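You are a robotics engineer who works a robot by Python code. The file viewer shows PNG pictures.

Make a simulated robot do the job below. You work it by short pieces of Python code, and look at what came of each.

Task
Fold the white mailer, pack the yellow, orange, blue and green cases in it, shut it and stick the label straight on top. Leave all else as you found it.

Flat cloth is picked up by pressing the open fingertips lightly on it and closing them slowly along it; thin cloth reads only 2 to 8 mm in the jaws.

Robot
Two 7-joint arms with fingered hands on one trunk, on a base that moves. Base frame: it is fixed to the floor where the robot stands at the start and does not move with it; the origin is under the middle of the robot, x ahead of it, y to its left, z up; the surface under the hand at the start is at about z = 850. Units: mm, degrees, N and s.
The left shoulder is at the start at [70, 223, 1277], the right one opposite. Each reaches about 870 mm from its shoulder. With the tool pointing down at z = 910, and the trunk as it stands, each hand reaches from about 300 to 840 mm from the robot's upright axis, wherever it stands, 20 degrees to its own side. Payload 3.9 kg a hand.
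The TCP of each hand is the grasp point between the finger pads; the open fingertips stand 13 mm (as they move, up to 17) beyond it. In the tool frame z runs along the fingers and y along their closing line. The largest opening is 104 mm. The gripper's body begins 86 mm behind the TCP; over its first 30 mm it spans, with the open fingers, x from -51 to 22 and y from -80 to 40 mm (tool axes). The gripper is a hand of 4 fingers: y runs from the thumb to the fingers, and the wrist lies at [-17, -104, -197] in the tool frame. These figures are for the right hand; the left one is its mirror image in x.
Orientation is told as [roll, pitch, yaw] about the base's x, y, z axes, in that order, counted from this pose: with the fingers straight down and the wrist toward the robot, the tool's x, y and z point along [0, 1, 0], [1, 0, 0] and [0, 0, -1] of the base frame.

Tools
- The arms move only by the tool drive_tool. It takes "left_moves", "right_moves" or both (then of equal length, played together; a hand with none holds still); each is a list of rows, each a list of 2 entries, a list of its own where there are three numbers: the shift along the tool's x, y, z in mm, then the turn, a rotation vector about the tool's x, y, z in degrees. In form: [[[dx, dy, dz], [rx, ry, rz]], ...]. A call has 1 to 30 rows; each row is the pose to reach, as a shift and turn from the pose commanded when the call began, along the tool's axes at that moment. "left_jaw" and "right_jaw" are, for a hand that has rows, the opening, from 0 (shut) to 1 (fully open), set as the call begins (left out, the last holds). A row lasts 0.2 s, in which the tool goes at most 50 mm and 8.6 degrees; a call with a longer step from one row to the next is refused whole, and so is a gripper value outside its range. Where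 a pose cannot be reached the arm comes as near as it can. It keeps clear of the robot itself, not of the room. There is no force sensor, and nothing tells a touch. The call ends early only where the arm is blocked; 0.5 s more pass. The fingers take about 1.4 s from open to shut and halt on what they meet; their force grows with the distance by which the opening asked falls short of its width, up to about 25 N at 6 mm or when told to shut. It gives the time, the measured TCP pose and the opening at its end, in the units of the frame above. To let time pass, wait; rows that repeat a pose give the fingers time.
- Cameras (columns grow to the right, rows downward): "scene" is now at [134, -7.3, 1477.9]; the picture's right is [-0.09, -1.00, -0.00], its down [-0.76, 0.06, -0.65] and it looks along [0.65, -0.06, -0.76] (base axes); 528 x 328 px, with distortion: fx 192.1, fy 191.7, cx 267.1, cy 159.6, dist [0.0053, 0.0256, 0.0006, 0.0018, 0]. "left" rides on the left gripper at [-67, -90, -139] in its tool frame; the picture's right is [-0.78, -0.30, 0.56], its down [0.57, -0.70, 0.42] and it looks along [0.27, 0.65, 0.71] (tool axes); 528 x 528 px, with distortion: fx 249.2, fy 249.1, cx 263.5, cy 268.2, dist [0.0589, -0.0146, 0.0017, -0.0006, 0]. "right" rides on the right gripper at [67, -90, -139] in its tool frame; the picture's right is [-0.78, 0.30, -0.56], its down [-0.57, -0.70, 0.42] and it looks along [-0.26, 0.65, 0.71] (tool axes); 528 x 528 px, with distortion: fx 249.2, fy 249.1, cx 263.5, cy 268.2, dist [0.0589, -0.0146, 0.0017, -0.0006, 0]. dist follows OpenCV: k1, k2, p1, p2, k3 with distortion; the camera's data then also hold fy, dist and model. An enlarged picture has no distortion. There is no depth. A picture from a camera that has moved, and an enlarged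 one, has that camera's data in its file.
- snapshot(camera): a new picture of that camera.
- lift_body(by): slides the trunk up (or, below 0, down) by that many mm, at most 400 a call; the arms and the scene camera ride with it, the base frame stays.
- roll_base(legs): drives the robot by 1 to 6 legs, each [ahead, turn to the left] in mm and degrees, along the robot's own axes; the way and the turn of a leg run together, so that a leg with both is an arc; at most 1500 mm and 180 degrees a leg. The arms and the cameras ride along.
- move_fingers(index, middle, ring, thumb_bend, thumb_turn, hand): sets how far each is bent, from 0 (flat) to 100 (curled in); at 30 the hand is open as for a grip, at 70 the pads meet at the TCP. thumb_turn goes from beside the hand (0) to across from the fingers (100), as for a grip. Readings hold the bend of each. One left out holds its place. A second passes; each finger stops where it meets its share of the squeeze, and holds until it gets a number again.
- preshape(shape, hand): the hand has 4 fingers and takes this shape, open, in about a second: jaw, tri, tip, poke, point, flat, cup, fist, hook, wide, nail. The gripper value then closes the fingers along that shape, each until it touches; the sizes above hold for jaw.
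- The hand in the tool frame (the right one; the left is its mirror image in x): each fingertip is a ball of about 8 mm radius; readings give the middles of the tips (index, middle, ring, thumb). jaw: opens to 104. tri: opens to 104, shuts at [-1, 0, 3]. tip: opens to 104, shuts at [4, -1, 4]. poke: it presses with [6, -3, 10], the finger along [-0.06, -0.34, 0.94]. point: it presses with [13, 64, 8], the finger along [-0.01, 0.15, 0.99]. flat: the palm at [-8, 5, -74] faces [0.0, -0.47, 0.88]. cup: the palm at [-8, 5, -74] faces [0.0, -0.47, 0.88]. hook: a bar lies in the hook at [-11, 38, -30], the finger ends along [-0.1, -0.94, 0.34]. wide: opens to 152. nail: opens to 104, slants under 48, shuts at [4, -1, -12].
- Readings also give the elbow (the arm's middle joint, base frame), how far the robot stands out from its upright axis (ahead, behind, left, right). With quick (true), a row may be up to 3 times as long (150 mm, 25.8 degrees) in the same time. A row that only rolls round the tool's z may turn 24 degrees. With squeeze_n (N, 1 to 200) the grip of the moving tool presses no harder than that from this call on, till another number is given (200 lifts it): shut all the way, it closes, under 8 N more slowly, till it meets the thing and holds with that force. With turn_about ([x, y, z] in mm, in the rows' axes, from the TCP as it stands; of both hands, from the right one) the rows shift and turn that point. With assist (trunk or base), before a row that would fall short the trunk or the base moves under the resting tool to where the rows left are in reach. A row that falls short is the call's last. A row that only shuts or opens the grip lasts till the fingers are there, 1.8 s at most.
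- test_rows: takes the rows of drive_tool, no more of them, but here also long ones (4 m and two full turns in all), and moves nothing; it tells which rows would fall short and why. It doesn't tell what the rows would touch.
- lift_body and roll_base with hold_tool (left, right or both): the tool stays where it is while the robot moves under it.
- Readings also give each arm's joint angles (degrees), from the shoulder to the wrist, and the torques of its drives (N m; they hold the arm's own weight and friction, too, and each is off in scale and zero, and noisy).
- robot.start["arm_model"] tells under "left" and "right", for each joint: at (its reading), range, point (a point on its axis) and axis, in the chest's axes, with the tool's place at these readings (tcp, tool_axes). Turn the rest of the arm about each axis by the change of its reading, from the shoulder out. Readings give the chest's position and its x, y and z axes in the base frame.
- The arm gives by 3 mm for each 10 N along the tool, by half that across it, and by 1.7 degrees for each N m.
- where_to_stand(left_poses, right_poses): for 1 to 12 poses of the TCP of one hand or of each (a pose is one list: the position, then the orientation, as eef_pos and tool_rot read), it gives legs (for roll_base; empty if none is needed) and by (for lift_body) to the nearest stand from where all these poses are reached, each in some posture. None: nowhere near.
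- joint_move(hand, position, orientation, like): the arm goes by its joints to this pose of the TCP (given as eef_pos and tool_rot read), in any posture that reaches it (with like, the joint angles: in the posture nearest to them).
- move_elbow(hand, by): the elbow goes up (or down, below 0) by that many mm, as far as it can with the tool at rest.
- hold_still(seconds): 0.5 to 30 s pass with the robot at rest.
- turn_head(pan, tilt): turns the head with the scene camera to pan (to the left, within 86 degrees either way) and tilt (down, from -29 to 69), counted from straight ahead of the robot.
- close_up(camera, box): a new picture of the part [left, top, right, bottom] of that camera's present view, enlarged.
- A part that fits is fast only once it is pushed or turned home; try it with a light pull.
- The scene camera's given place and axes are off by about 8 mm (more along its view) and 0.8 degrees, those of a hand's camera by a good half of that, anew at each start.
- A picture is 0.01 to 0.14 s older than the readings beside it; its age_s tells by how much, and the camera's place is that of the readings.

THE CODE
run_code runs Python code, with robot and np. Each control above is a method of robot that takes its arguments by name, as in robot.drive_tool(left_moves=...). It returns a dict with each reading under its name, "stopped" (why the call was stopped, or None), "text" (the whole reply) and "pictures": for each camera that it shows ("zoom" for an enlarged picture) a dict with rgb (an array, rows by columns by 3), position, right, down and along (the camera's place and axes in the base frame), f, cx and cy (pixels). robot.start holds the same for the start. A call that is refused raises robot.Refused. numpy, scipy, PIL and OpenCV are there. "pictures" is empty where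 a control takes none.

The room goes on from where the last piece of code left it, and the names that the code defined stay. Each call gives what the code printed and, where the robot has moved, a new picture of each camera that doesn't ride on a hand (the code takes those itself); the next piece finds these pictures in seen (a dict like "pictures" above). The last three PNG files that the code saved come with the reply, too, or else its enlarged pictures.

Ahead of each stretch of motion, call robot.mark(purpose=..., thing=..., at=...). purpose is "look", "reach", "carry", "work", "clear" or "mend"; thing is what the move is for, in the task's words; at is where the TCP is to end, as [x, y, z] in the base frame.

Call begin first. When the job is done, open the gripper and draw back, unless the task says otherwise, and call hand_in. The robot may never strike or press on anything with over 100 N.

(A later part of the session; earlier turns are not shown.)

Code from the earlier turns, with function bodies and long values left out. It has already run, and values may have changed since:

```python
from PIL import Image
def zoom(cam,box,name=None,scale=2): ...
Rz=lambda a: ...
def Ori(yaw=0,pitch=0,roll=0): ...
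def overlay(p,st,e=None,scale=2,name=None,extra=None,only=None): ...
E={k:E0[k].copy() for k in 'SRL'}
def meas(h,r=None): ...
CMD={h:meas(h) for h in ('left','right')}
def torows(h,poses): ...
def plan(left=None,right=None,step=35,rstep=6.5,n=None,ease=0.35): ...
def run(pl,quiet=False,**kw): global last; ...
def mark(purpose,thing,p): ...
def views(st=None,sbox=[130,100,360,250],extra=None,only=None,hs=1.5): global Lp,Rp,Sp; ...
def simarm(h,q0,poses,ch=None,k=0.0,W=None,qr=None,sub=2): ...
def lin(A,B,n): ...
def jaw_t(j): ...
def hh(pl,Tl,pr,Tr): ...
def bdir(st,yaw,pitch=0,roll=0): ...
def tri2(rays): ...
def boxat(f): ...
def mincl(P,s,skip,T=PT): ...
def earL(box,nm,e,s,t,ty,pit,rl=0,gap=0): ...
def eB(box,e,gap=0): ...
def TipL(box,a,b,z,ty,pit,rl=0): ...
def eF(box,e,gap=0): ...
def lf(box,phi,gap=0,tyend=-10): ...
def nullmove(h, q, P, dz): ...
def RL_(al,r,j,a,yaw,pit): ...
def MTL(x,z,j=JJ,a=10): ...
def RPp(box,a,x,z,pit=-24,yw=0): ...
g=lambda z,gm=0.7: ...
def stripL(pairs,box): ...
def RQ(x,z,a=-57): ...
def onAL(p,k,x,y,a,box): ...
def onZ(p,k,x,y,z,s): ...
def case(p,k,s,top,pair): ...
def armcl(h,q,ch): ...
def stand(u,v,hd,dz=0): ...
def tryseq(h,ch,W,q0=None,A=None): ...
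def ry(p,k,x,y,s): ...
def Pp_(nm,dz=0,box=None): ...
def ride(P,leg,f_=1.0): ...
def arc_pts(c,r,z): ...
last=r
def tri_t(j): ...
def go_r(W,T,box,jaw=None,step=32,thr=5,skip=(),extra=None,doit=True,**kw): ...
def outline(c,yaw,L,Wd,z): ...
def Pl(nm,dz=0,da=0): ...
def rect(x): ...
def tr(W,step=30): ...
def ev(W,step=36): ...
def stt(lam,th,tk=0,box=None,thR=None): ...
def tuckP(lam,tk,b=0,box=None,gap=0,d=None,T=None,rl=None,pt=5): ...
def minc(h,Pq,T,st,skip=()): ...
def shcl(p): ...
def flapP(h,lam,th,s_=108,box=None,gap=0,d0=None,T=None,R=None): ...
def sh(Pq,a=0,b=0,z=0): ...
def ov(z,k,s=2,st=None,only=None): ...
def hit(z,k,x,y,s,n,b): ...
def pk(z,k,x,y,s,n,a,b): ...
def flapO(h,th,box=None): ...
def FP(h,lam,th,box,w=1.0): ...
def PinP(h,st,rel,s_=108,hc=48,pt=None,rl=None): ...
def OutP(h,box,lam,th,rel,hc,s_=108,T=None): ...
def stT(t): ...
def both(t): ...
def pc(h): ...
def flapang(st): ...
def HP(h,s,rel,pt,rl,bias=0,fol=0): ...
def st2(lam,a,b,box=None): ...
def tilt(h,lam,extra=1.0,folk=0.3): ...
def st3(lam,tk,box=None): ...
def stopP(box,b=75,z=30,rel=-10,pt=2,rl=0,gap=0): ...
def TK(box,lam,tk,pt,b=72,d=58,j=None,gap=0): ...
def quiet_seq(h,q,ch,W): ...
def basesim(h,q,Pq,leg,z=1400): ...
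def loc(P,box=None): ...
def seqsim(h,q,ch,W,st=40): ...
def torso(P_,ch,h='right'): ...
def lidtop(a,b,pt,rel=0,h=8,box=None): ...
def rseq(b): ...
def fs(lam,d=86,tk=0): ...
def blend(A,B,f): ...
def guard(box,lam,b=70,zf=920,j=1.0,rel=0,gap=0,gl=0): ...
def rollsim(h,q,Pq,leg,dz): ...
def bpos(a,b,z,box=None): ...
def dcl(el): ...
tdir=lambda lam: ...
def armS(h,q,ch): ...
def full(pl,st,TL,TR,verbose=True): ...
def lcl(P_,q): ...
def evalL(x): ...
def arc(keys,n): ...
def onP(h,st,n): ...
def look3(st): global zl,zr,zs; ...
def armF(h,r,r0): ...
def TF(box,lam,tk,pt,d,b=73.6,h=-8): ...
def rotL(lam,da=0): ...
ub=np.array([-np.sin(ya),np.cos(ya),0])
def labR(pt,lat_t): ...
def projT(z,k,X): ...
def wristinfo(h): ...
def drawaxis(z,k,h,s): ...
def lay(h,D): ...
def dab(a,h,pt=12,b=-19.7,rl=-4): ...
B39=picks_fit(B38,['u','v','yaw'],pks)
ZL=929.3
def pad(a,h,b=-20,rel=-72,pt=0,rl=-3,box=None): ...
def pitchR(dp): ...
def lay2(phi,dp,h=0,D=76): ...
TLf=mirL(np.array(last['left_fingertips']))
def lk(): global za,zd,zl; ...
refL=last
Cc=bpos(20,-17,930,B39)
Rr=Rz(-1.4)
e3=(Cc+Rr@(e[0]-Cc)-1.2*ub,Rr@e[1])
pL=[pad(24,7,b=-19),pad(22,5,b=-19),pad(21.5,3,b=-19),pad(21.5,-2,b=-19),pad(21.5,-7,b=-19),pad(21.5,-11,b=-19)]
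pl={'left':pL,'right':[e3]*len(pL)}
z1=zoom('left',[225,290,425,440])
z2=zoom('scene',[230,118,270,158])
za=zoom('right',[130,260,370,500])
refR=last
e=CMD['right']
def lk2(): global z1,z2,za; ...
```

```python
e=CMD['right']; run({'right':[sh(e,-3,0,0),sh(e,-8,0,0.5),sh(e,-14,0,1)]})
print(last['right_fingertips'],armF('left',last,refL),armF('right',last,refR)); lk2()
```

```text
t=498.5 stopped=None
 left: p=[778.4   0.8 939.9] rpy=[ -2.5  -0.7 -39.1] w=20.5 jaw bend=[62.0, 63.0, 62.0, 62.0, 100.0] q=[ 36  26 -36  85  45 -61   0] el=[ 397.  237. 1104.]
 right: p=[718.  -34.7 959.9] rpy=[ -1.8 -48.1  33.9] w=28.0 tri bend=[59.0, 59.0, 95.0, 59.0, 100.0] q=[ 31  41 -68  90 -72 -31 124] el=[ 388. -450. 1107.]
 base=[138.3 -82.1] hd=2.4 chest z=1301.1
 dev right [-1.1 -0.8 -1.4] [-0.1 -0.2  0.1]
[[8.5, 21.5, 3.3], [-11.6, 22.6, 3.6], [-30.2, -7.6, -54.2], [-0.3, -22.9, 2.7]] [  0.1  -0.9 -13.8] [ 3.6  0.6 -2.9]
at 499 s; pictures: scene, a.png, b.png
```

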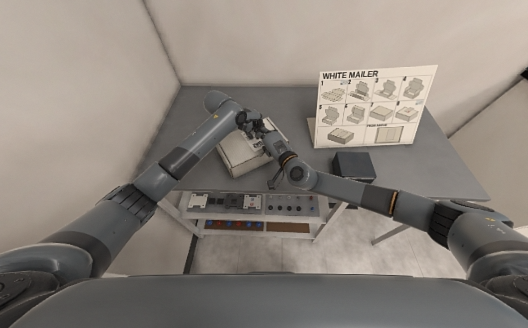

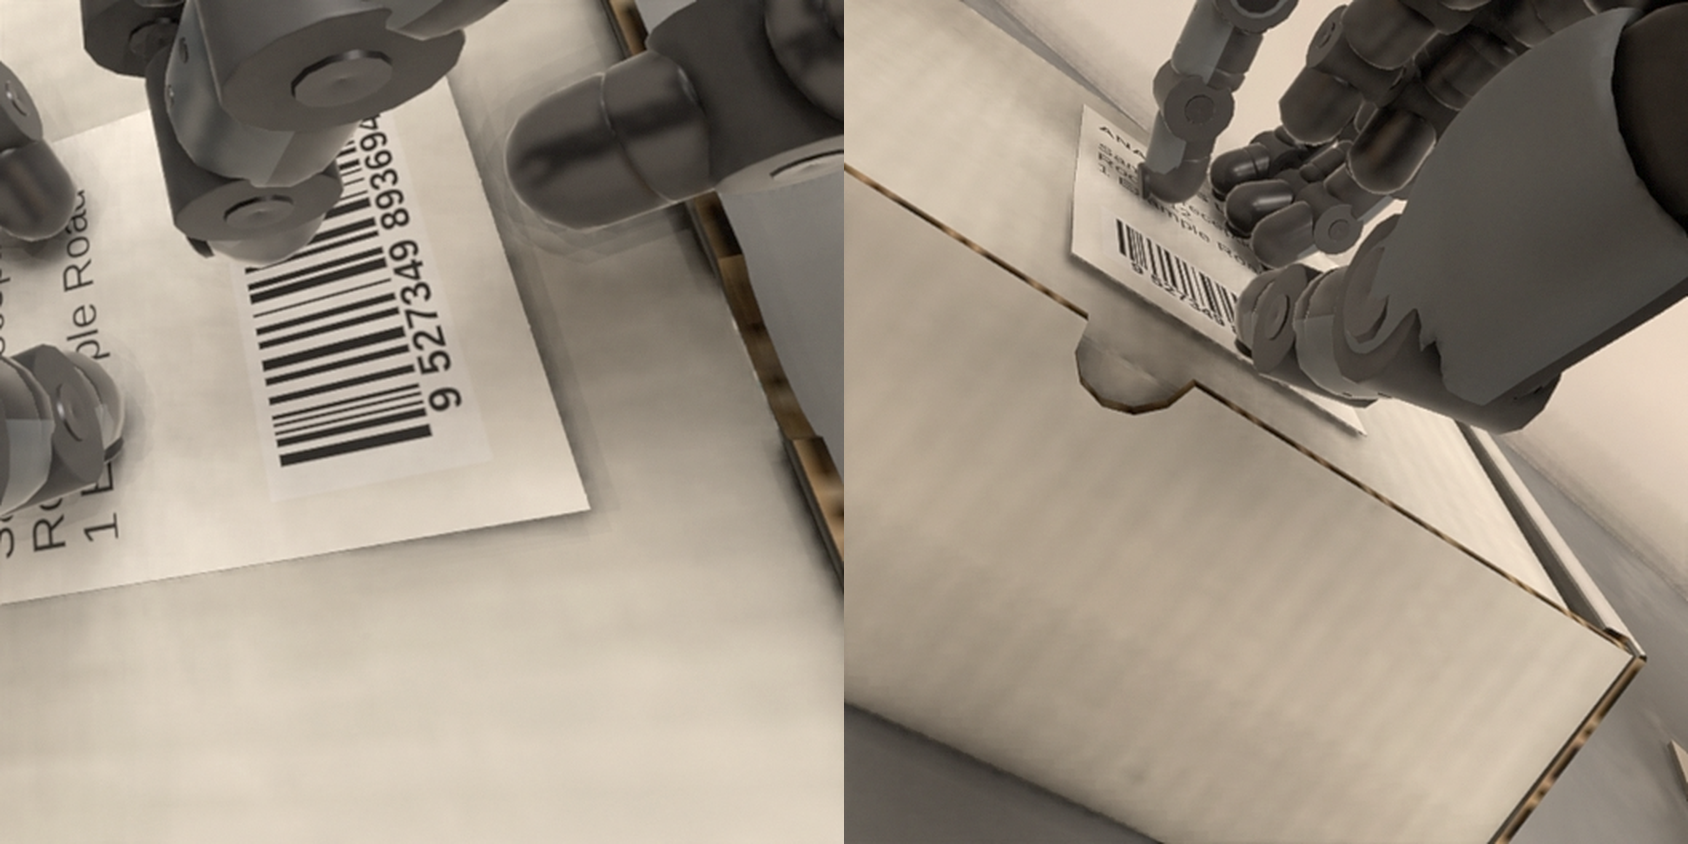

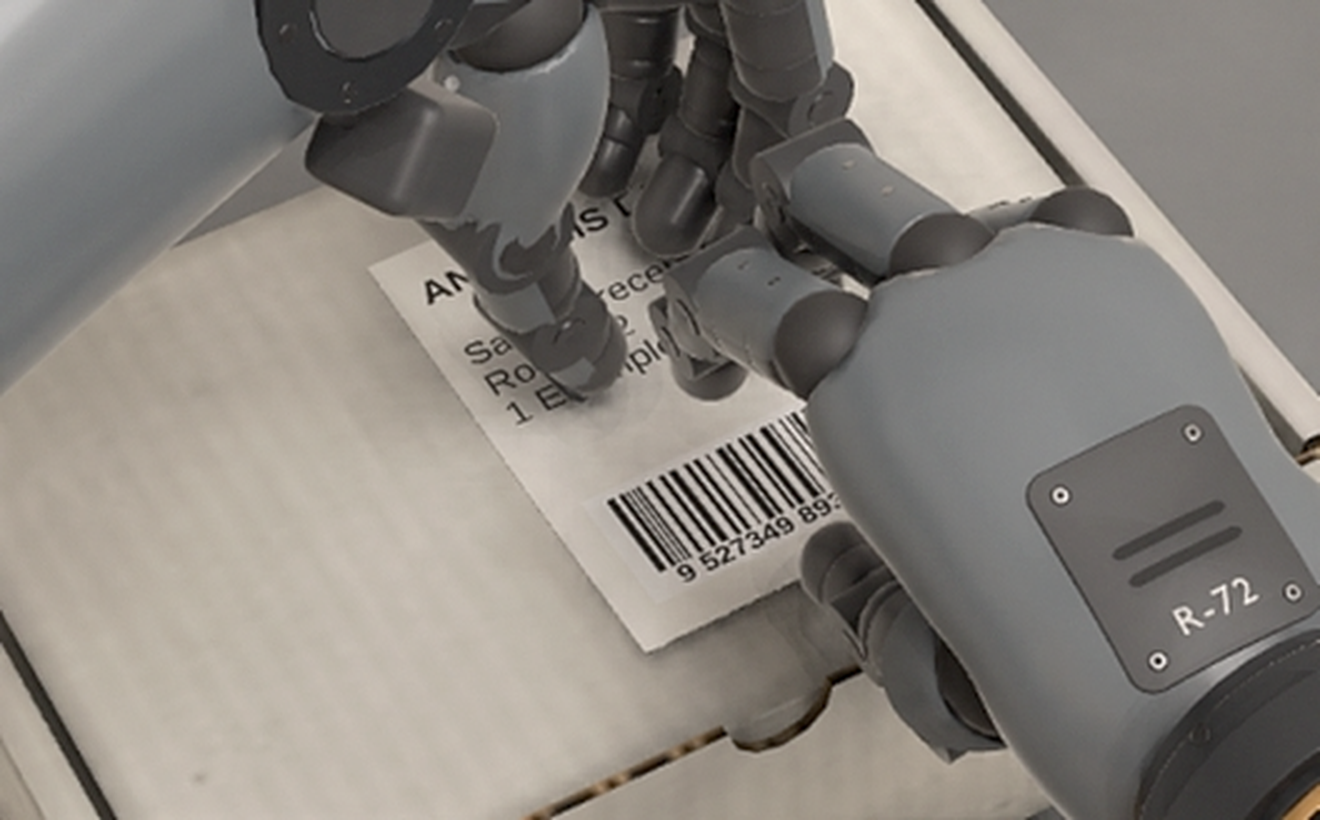

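```python
e=CMD['right']; Rpark=(bpos(-185,-80,1005,B39),bdir(B39,-10,-55,0))
pR=plan(right=[sh(e,-35,-3,9),Rpark],step=30,rstep=6)['right']
pL=[pad(21.5,-5,b=-19),pad(21.5,2,b=-19),pad(16,9,b=-19),pad(0,13,b=-19),pad(-19,12,b=-19),pad(-28,7,b=-19),pad(-29,1,b=-19),pad(-29,-5,b=-19),pad(-29,-10,b=-19),pad(-29,-13.5,b=-19),pad(-29,-13.5,b=-19)]
pl={'left':pL,'right':pR+[Rpark]*(len(pL)-len(pR))}; TRf=np.array(last['right_fingertips']); full(pl,B39,TLf,TRf)
t=robot.test_rows(left_moves=torows('left',pl['left']),right_moves=torows('right',pl['right']))['text']; print(t[:30])
```

```text
0 LR th1-idx3:43 | l lid:mid3:-4 tb72 q[37, 25, -37, 84, 46, -62, 0] e0 | r F:th3:10 tb86 q[29, 43, -68, 94, -71, -32, 122] e0 door104
 1 LR th1-idx3:63 | l lid:mid3:3 tb79 q[37, 26, -36, 85, 46, -63, 0] e0 | r F:th3:25 tb92 q[27, 46, -67, 98, -71, -33, 122] e0 door104
 2 LR cam-idx1:77 | l lid:mid3:10 tb86 q[37, 26, -36, 87, 45, -64, 1] e0 | r F:th3:46 tb98 q[23, 49, -66, 102, -73, -36, 122] e0 door102
 3 LR cam-idx1:85 | l lid:mid3:14 tb90 q[35, 26, -37, 91, 44, -65, 4] e0 | r F:th3:68 tb105 q[20, 52, -65, 106, -75, -38, 123] e0 door96
 4 LR cam-idx1:91 | l lid:mid3:13 tb89 q[33, 26, -38, 94, 41, -66, 6] e0 | r F:th3:89 tb112 q[17, 56, -64, 109, -77, -41, 126] e0 door90
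 5 LR cam-idx1:100 | l lid:mid3:8 tb84 q[32, 26, -38, 95, 40, -65, 7] e0 | r F:th3:107 tb119 q[15, 59, -63, 112, -79, -43, 128] e0 door88
 6 LR cam-idx1:113 | l lid:mid3:2 tb78 q[32, 26, -39, 95, 40, -65, 7] e0 | r F:idx3:120 tb124 q[13, 62, -62, 113, -81, -45, 130] e0 door87
 7 LR cam-idx1:111 | l lid:mid3:-4 tb72 q[32, 26, -39, 94, 40, -64, 7] e0 | r F:idx3:120 tb124 q[13, 62, -62, 113, -81, -45, 130] e0 door87
 8 LR cam-idx1:110 | l lid:th3:-8 tb67 q[32, 26, -39, 94, 39, -63, 7] e0 | r F:idx3:120 tb124 q[13, 62, -61, 113, -81, -44, 130] e0 door87
 9 LR cam-idx1:109 | l lid:mid3:-8 tb64 q[31, 26, -39, 93, 39, -63, 6] e0 | r F:idx3:120 tb124 q[13, 62, -61, 113, -81, -44, 130] e0 door87
10 LR cam-idx1:109 | l lid:mid3:-8 tb64 q[31, 26, -39, 93, 39, -63, 6] e0 | r F:idx3:120 tb124 q[12, 62, -61, 113, -81, -44, 130] e0 door87
every row is in reach
left fin
at 499 s; pictures: scene
```

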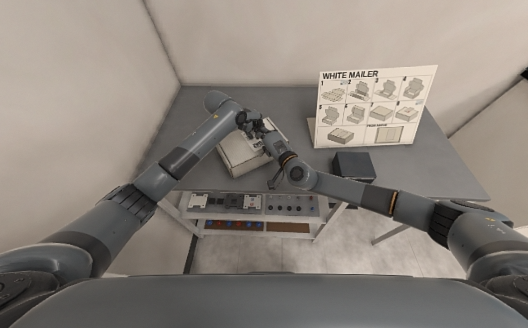

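```python
keys=[(21.5,-5,-3),(21.5,2,-3),(16,9,-2.5),(0,13,-1.5),(-19,12,0),(-29,7,1),(-31,1,1),(-31,-5,1),(-31,-10,1),(-31,-14,1),(-31,-14,1)]
pl['left']=[pad(a,h,b=-19,rl=r_) for a,h,r_ in keys]
mark('work','label',pl['left'][-1][0]); run(pl)
print(last['left_fingertips'],armF('left',last,refL)); print(onP('left',B39,'lid').reshape(-1,3))
views(None,sbox=[210,110,300,185])
```

```text
t=500.9 stopped=None
 left: p=[734.1 -28.  938.8] rpy=[  1.3  -0.5 -39. ] w=21.6 jaw bend=[62.0, 62.0, 62.0, 61.0, 100.0] q=[ 31  26 -41  96  34 -64   8] el=[ 372.  239. 1084.]
 right: p=[ 640.9 -158.1 1005. ] rpy=[ -0.5 -55.   23.4] w=28.0 tri bend=[59.0, 59.0, 95.0, 59.0, 100.0] q=[ 15  63 -64 113 -80 -46 130] el=[ 299. -544. 1155.]
 base=[138.3 -82.1] hd=2.5 chest z=1300.1
 dev left [-1.4  0.1 10.8] [-0.1 -0.6  0. ]
 dev right [-2.5  0.3  0. ] [-0.3 -0.1 -0. ]
[[-8.2, 17.9, 2.9], [11.2, 18.0, 3.9], [31.3, 19.0, 1.3], [0.2, -19.2, 2.8]] [ -0.1  -3.  -18.5]
[[275.3 -39.1  -8.3]
 [257.  -33.2  -7.8]
 [237.9 -28.  -10.8]
 [278.7  -1.7  -8.3]]
at 501 s; pictures: scene, a.png, b.png
```

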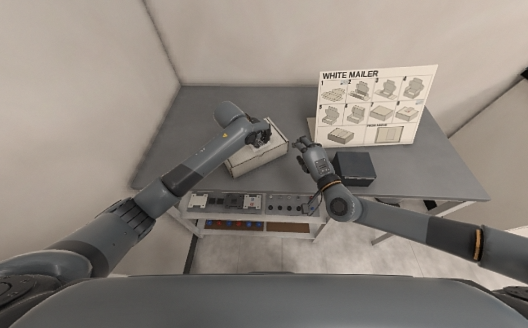

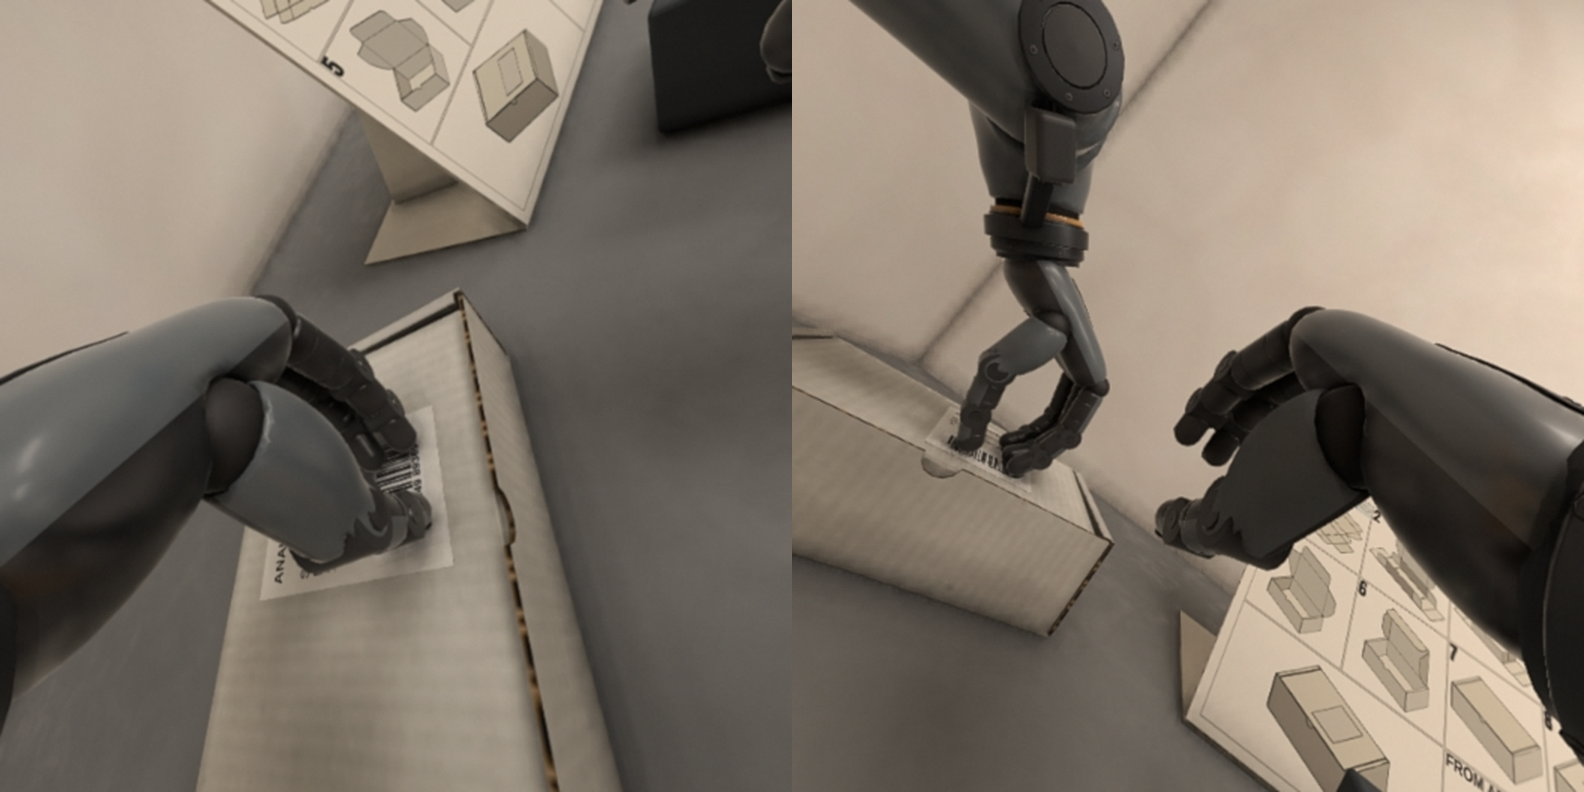

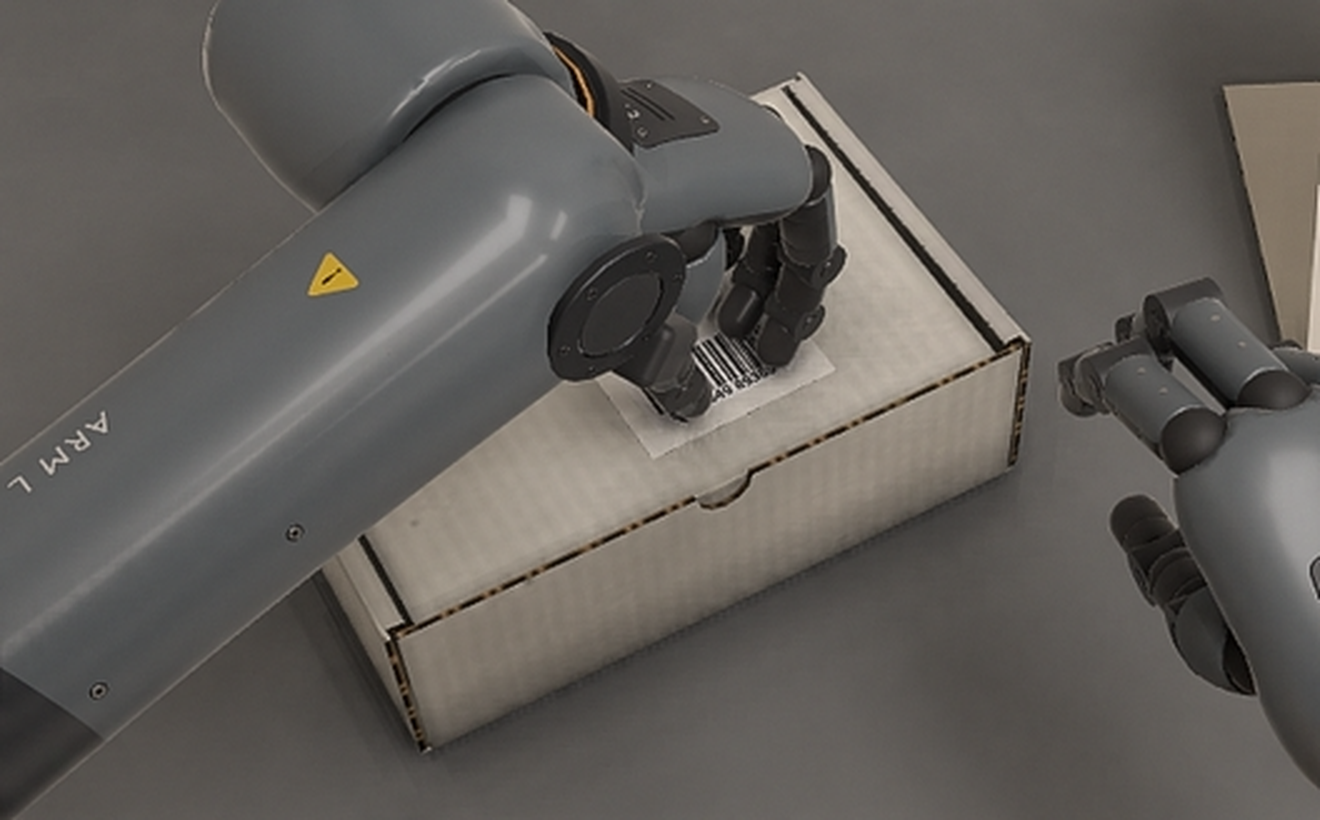

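```python
keys=[(-31,-6,1),(-31,2,1),(-24,11,1),(-5,17,1),(15,18,1)]
pl={'left':[pad(a,h,b=-19,rl=r_) for a,h,r_ in keys]}; mark('work','label',pad(38,0,b=-19)[0]); run(pl)
za=zoom('right',[60,250,180,350]); zl=zoom('left',[250,230,480,460]); zd=zoom('scene',[235,120,280,160])
Image.fromarray(ov(za,'R',2.2)).save('a.png'); Image.fromarray(ov(zl,'L',2.2)).save('c.png'); Image.fromarray(ov(zd,'S',2.5)).save('b.png')
```

```text
t=502.4 stopped=None
 left: p=[774.   -1.  959.3] rpy=[  1.    0.2 -39.1] w=21.2 jaw bend=[62.0, 62.0, 62.0, 62.0, 100.0] q=[ 36  27 -38  90  41 -65   4] el=[ 396.  242. 1104.]
 right: p=[ 644.1 -159.5 1004.7] rpy=[ -0.4 -54.8  23.3] w=28.0 tri bend=[59.0, 59.0, 95.0, 59.0, 100.0] q=[ 15  63 -64 114 -80 -46 130] el=[ 299. -544. 1155.]
 base=[138.3 -82.1] hd=2.4 chest z=1300.3
 dev left [-0.1  2.  -0.7] [ 0.1  0.2 -0.1]
at 502 s; pictures: scene, a.png, c.png, b.png
```

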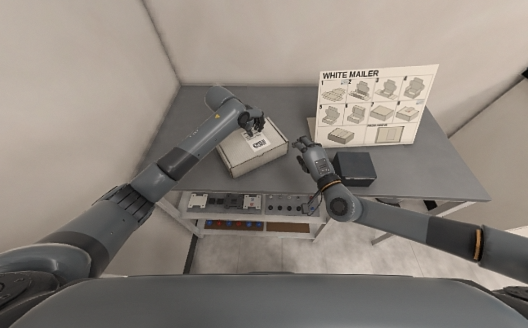

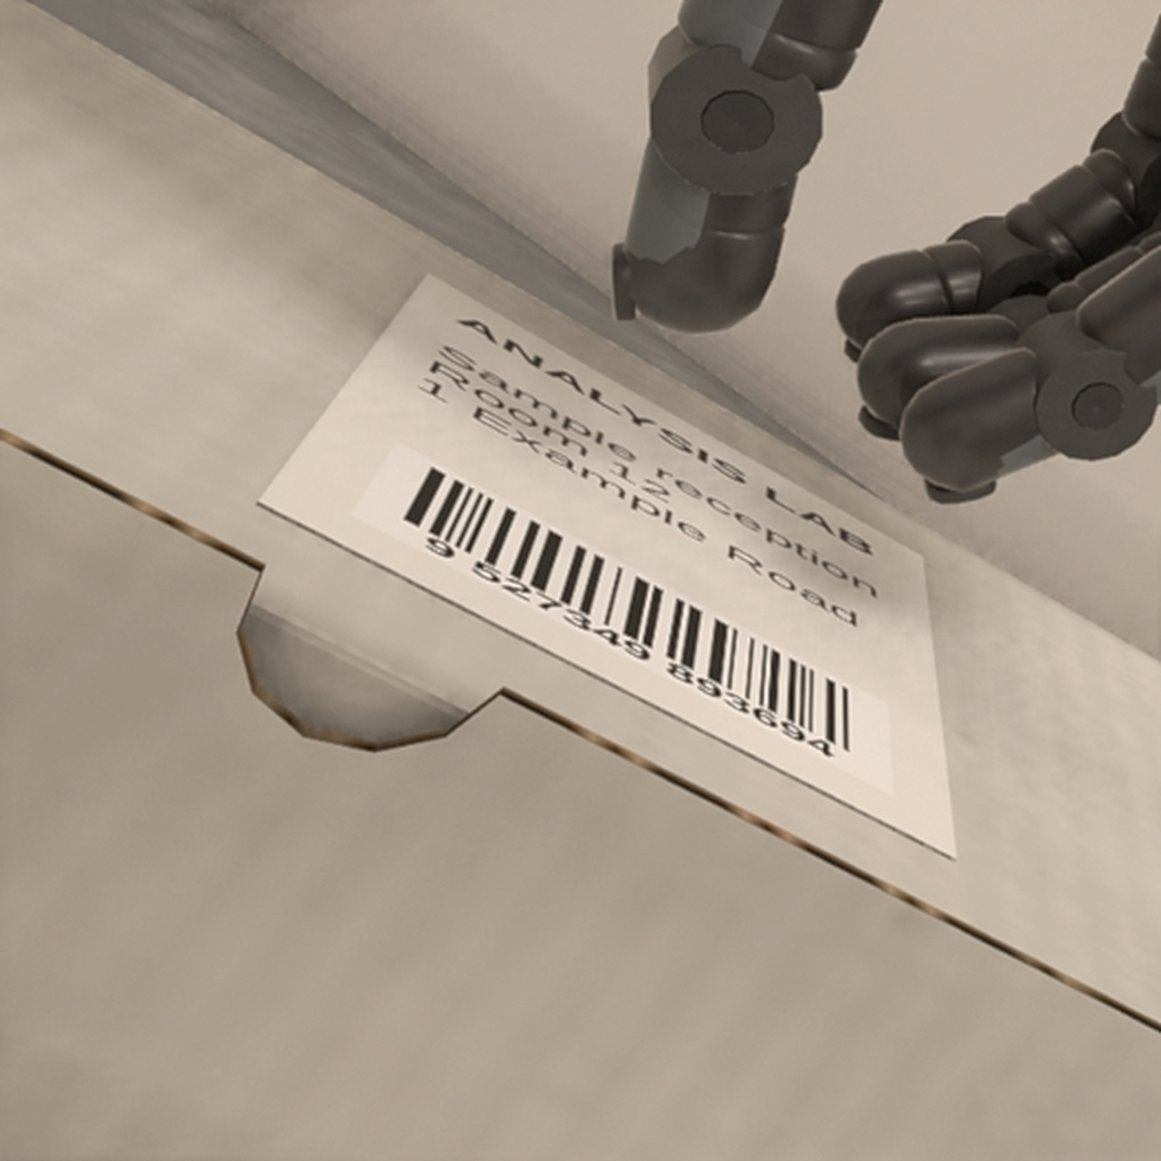

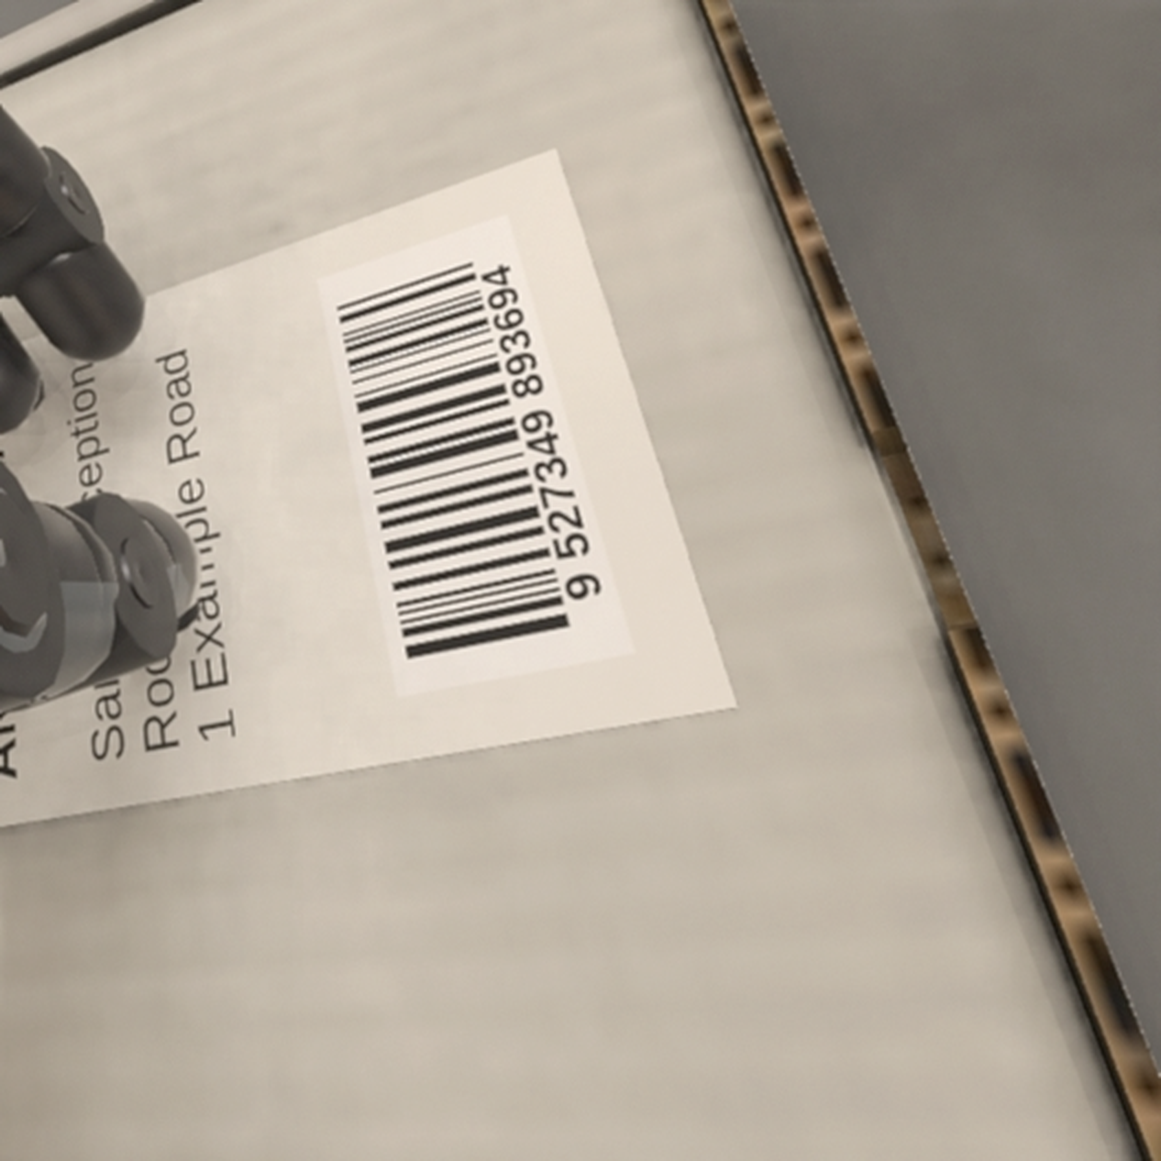

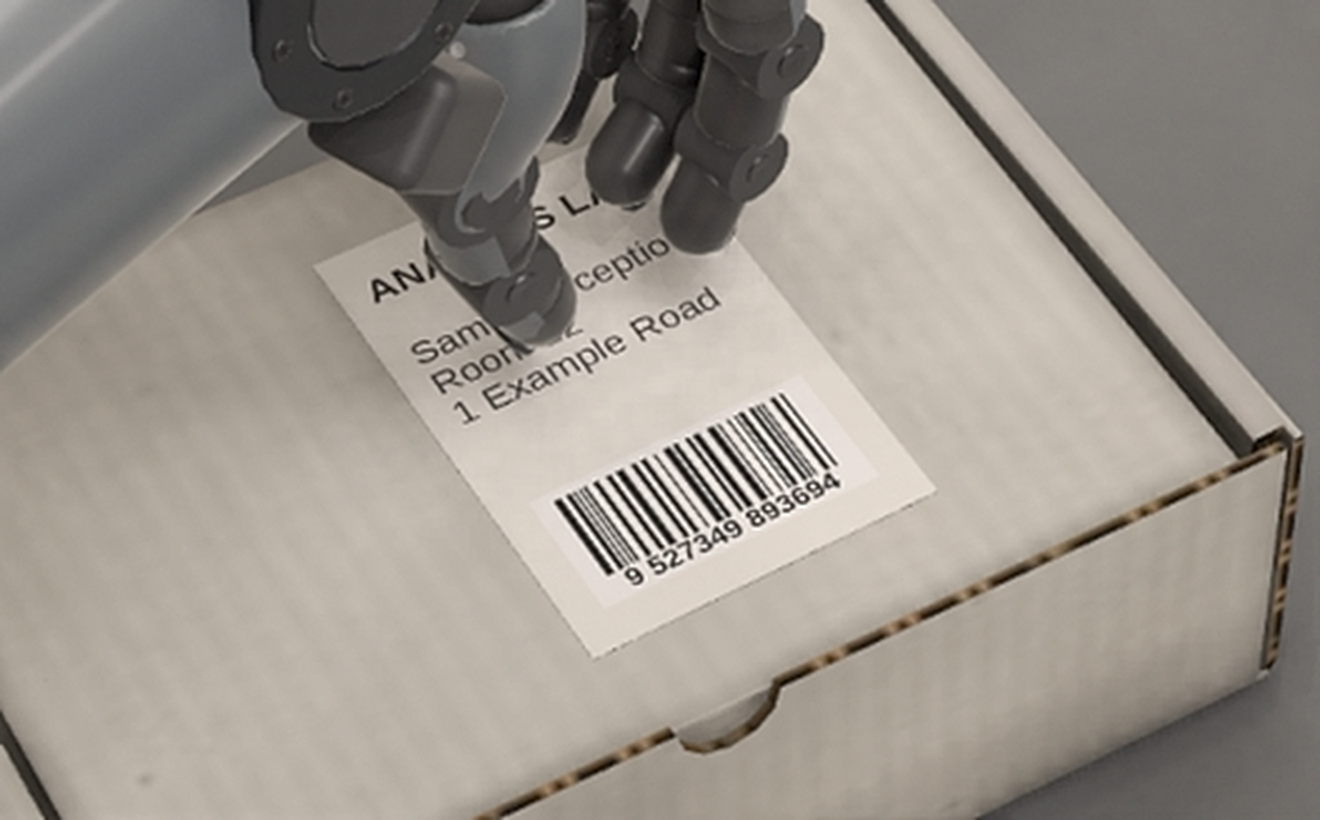

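```python
keys=[(6,9),(3,2),(3,-5),(3,-12.5),(3,-12.5),(3,-4),(5,4),(19,9),(34,6),(38,0),(38,-6),(38,-11.5),(38,-11.5)]
pl={'left':[pad(a,h,b=-19,rl=1) for a,h in keys]}
t=robot.test_rows(left_moves=torows('left',pl['left']))['text']; print(t[:30])
mark('work','label',pl['left'][-1][0]); run(pl)
print(armF('left',last,refL)); print(onP('left',B39,'lid').reshape(-1,3))
```

```text
every row is in reach
left fin
t=505.4 stopped=None
 left: p=[792.8   8.2 939.7] rpy=[  1.2  -0.3 -39.1] w=22.6 jaw bend=[63.0, 62.0, 62.0, 61.0, 100.0] q=[ 38  26 -38  83  42 -61  -1] el=[ 405.  231. 1109.]
 right: p=[ 641.7 -158.3 1005.4] rpy=[ -0.5 -55.   23.3] w=28.0 tri bend=[59.0, 59.0, 95.0, 59.0, 100.0] q=[ 15  63 -64 113 -80 -46 130] el=[ 299. -544. 1155.]
 base=[138.3 -82.1] hd=2.4 chest z=1301.3
 dev left [-0.5 -1.4  9.2] [-0.  -0.4 -0.1]
[  1.8  -1.5 -14.9]
[[207.7 -41.5  -7.5]
 [189.  -34.9  -8.6]
 [169.9 -29.8 -11.6]
 [211.3  -2.4  -8.8]]
at 505 s; pictures: scene
```

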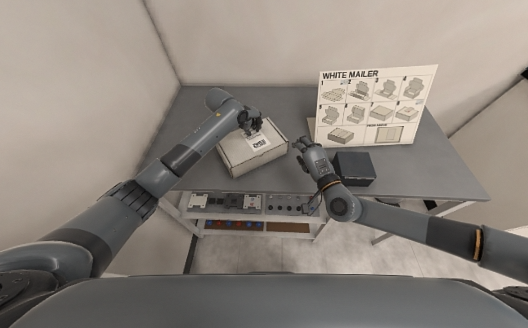

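```python
up=[pad(38,-3,b=-19,rl=1),pad(37,10,b=-18,rl=1),pad(33,30,b=-12,rl=1)]
Lend=(np.array([690,135,1065.]),Ori(5,-5,0))
keep=CMD['left']; CMD['left']=up[-1]; pL=plan(left=[Lend],step=38,rstep=7.5)['left']; CMD['left']=keep
Rend=(CMD['right'][0]+np.array([-25,-15,25.]),CMD['right'][1]); pR=lin(CMD['right'],Rend,len(pL))
full({'left':up+pL,'right':[CMD['right']]*3+pR},B39,jaw_t(1),tri_t(1))
t=robot.test_rows(left_moves=torows('left',up+pL),right_moves=torows('right',[CMD['right']]*3+pR))['text']; print(t[:30])
```

```text
0 LR cam-idx3:122 | l lid:mid3:-2 tb74 q[38, 26, -38, 83, 43, -61, -1] e0 | r F:th3:132 tb94 q[15, 63, -64, 113, -80, -46, 131] e0 door109
 1 LR cam-idx3:126 | l lid:mid3:11 tb87 q[38, 26, -37, 85, 43, -62, 0] e0 | r F:th3:132 tb94 q[15, 63, -63, 113, -80, -46, 130] e0 door107
 2 LR cam-idx3:136 | l lid:mid3:31 tb107 q[38, 28, -36, 89, 44, -65, 1] e0 | r F:th3:132 tb94 q[14, 62, -63, 113, -80, -46, 130] e0 door100
 3 LR cam-idx3:145 | l lid:mid3:42 tb118 q[35, 30, -35, 94, 40, -67, 7] e0 | r F:th3:137 tb98 q[14, 63, -63, 114, -80, -46, 130] e0 door83
 4 LR cam-idx3:156 | l lid:th3:56 tb133 q[31, 32, -33, 101, 35, -70, 15] e0 | r F:th3:142 tb101 q[13, 64, -62, 115, -80, -46, 130] e0 door63
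 5 LR cam-idx2:168 | l lid:th3:70 tb147 q[28, 33, -31, 107, 30, -73, 22] e0 | r F:th3:146 tb105 q[12, 65, -62, 116, -80, -46, 130] e0 door44
 6 LR cam-idx2:182 | l sL:th3:83 tb161 q[24, 35, -29, 113, 25, -77, 29] e0 | r F:th3:151 tb108 q[12, 66, -62, 118, -80, -46, 130] e0 door27
 7 LR cam-idx2:195 | l oL:th3:98 tb175 q[21, 36, -27, 118, 21, -81, 35] e0 | r F:th3:156 tb112 q[11, 67, -61, 119, -79, -46, 130] e0 door15
 8 LR cam-idx2:207 | l oL:th3:114 tb188 q[19, 36, -25, 122, 18, -85, 40] e0 | r F:th3:161 tb115 q[10, 68, -61, 120, -79, -46, 129] e0 door7
 9 LR cam-idx2:217 | l oL:th3:127 tb198 q[18, 37, -23, 124, 16, -88, 43] e0 | r F:th3:166 tb119 q[10, 69, -60, 121, -79, -46, 129] e0 door3
every row is in reach
left fin
at 505 s; pictures: scene
```

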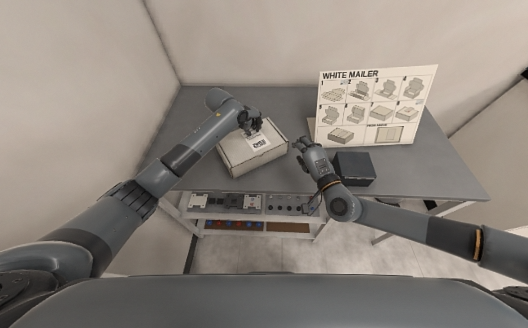

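```python
qL=np.array(last['left_joint angles']); best=None
for P3_,yw,pt in [((735,85,1075),10,0),((745,70,1080),5,0),((725,70,1075),20,0),((760,90,1080),0,0)]:
    Le=(np.array(P3_,float),Ori(yw,pt,0)); keep=CMD['left']; CMD['left']=up[-1]; p_=plan(left=[Le],step=38,rstep=7.5)['left']; CMD['left']=keep
    o=simarm('left',qL,up+p_,k=0.01,sub=1); d=min(dcl(x[1]) for x in o); print(P3_,yw,len(p_),d,o[-1][0].round(),round(max(x[2] for x in o)))
    if d>=55 and o[-1][0][5]>-108 and (best is None or len(p_)<len(best[1])): best=(Le,p_)
print(best and best[0][0])
```

```text
(735, 85, 1075) 10 8 72 [ 32.  29. -29. 111.  16. -96.  49.] 0
(745, 70, 1080) 5 7 80 [ 35.  29. -30. 109.  19. -94.  46.] 0
(725, 70, 1075) 20 10 81 [  33.   24.  -31.  110.    8. -103.   58.] 0
(760, 90, 1080) 0 7 74 [ 35.  31. -27. 106.  24. -89.  39.] 0
[ 745.   70. 1080.]
at 505 s; pictures: none, as the robot has not moved
```

```python
Lend,pL=best; mark('clear','white mailer',Lend[0])
run({'left':up},quiet=True)
pl={'left':pL,'right':lin(CMD['right'],Rend,len(pL))}
t=robot.test_rows(left_moves=torows('left',pl['left']),right_moves=torows('right',pl['right']))['text']; print(t[:30])
if t.startswith('every'): run(pl,left_jaw=1.0,right_jaw=1.0)
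zd=zoom('scene',[212,112,296,182]); Lp=robot.snapshot(camera='left')['pictures']['left']; Rp=robot.snapshot(camera='right')['pictures']['right']
Image.fromarray(ov(zd,'S',2.5)).save('b.png'); Image.fromarray(np.hstack([ov(Lp,'L',1.5),ov(Rp,'R',1.5)])).save('a.png')
```

```text
dev left [-1.6  1.  -1.3] [ 0.1 -0.1 -0.1]
every row is in reach
left fin
t=508.9 stopped=None
 left: p=[ 744.9   69.3 1078.7] rpy=[-0.1 -0.   4.9] w=96.1 jaw bend=[30.0, 30.0, 30.0, 36.0, 98.0] q=[ 34  28 -30 109  18 -94  46] el=[ 390.  256. 1105.]
 right: p=[ 616.9 -174.7 1028.5] rpy=[ -0.4 -54.9  23.3] w=94.5 tri bend=[30.0, 30.0, 95.0, 35.0, 97.0] q=[ 12  70 -63 121 -79 -48 130] el=[ 286. -564. 1186.]
 base=[138.3 -82.1] hd=2.4 chest z=1302.7
 dev left [-0.1 -0.7 -1.3] [-0.1 -0.  -0.1]
 dev right [-1.5 -1.3 -1.5] [-0.3  0.  -0. ]
at 510 s; pictures: scene, b.png, a.png
```

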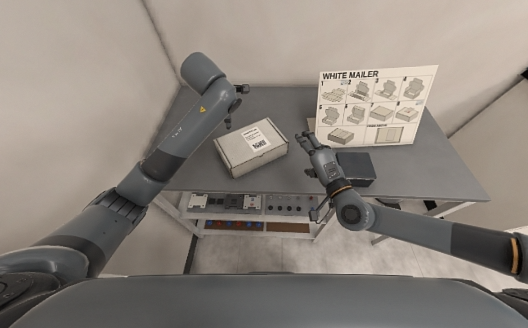

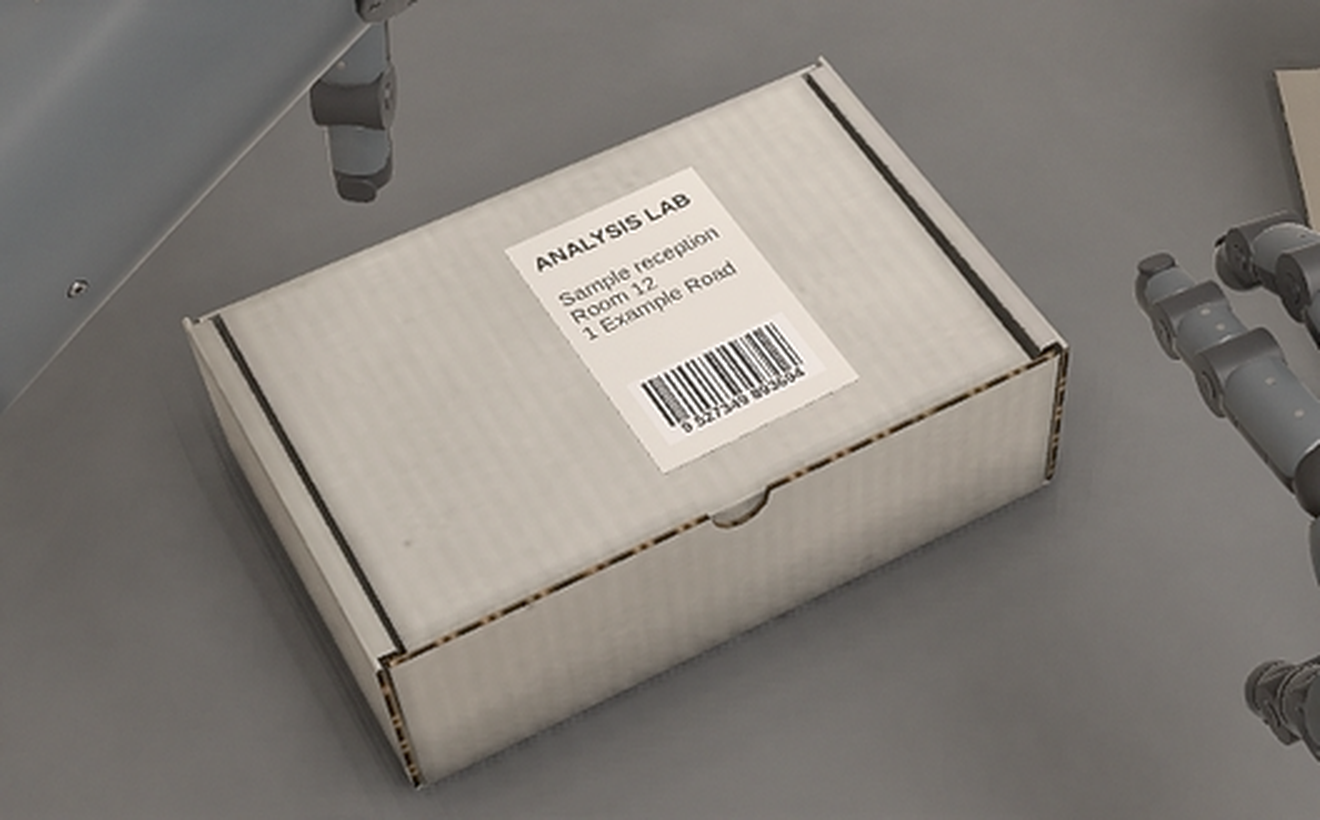

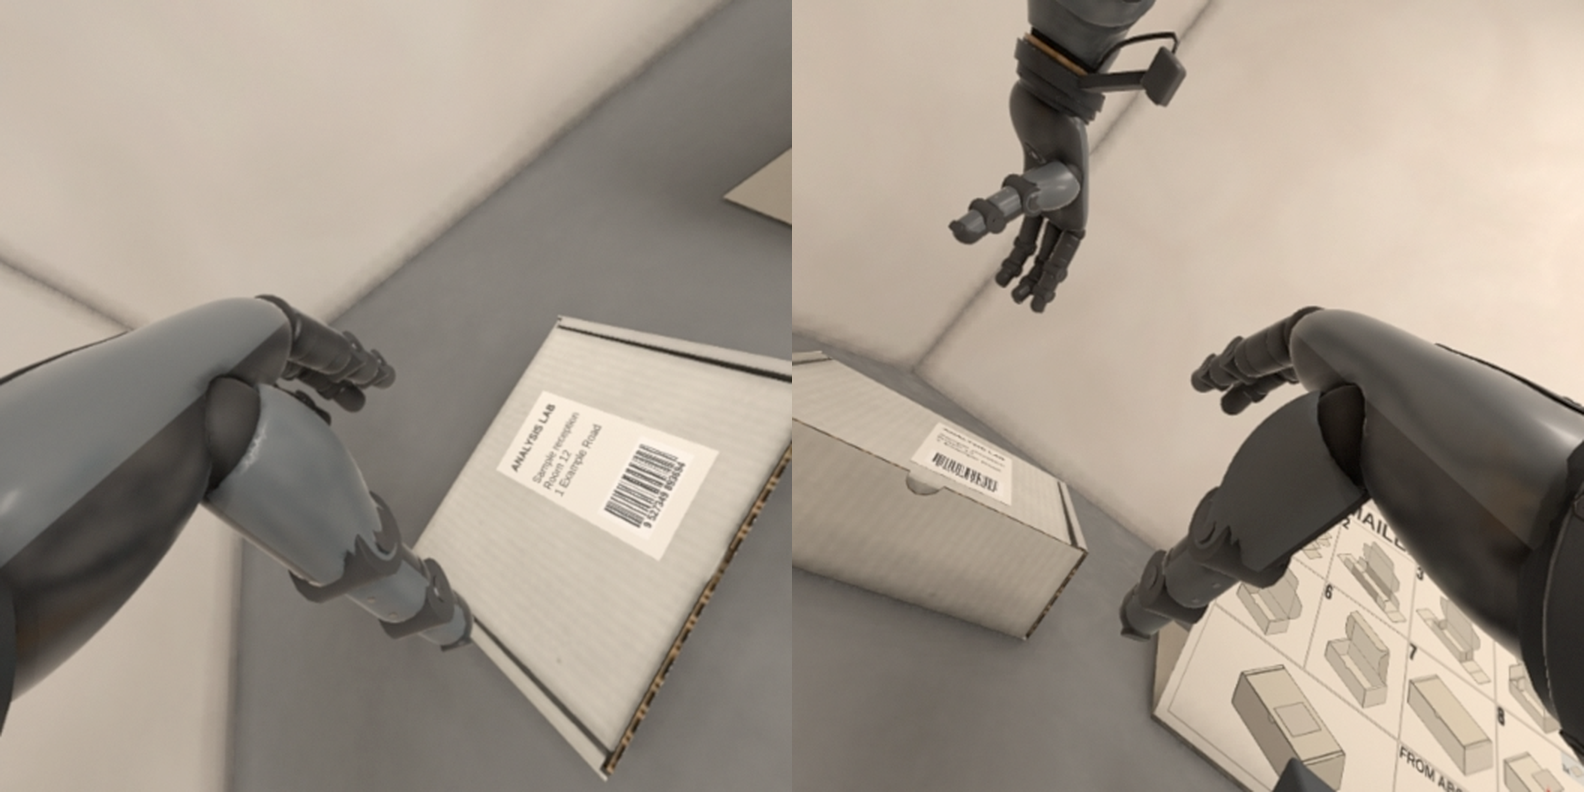

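```python
Lc=loc(np.array([onZ(zd,'S',x,y,z,2.5) for x,y,z in [(505,249,929.5),(692,167,929.5),(859,381,927.5),(666,473,927.5)]]),B39); Bc=loc(np.array([onZ(zd,'S',x,y,930,2.5) for x,y in [(186,319),(821,58),(1068,348),(381,660)]]),B39)
def ang(C):
    d=(C[0]+C[1]-C[2]-C[3])/2; e=(C[0]+C[3]-C[1]-C[2])/2; return np.degrees(np.arctan2(d[1],d[0])).round(2),np.degrees(np.arctan2(-e[0],e[1])).round(2),np.linalg.norm(d[:2]).round(1),np.linalg.norm(e[:2]).round(1),C.mean(0)[:2].round(1)
print('label',ang(Lc)); print('box',ang(Bc))
s0=robot.start['pictures']['scene']; s1=robot.snapshot(camera='scene')['pictures']['scene']
Image.fromarray(np.vstack([ov(s0,'S',2.2),ov(s1,'S',2.2)])).save('a.png')
z=zoom('scene',[300,60,450,200]); print('sheet',[onZ(z,'S',0,0,851,1).round()][:0]); Image.fromarray(overlay(z,None,E['S'],2.5,extra=[np.array([[785,-255,851.],[932,-241,1115.]]),np.array([[785,-255,851.],[816,-668,857.]]),np.array([[601,-319,927.],[707,-319,927.],[707,-436,927.],[601,-436,927.]])])).save('b.png')
```

```text
label (np.float64(0.71), np.float64(0.5), np.float64(115.0), np.float64(74.6), array([  1.7, -16.9]))
box (np.float64(-0.11), np.float64(-0.95), np.float64(163.7), np.float64(251.1), array([3.1, 4. ]))
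sheet []
at 514 s; pictures: a.png, b.png
```

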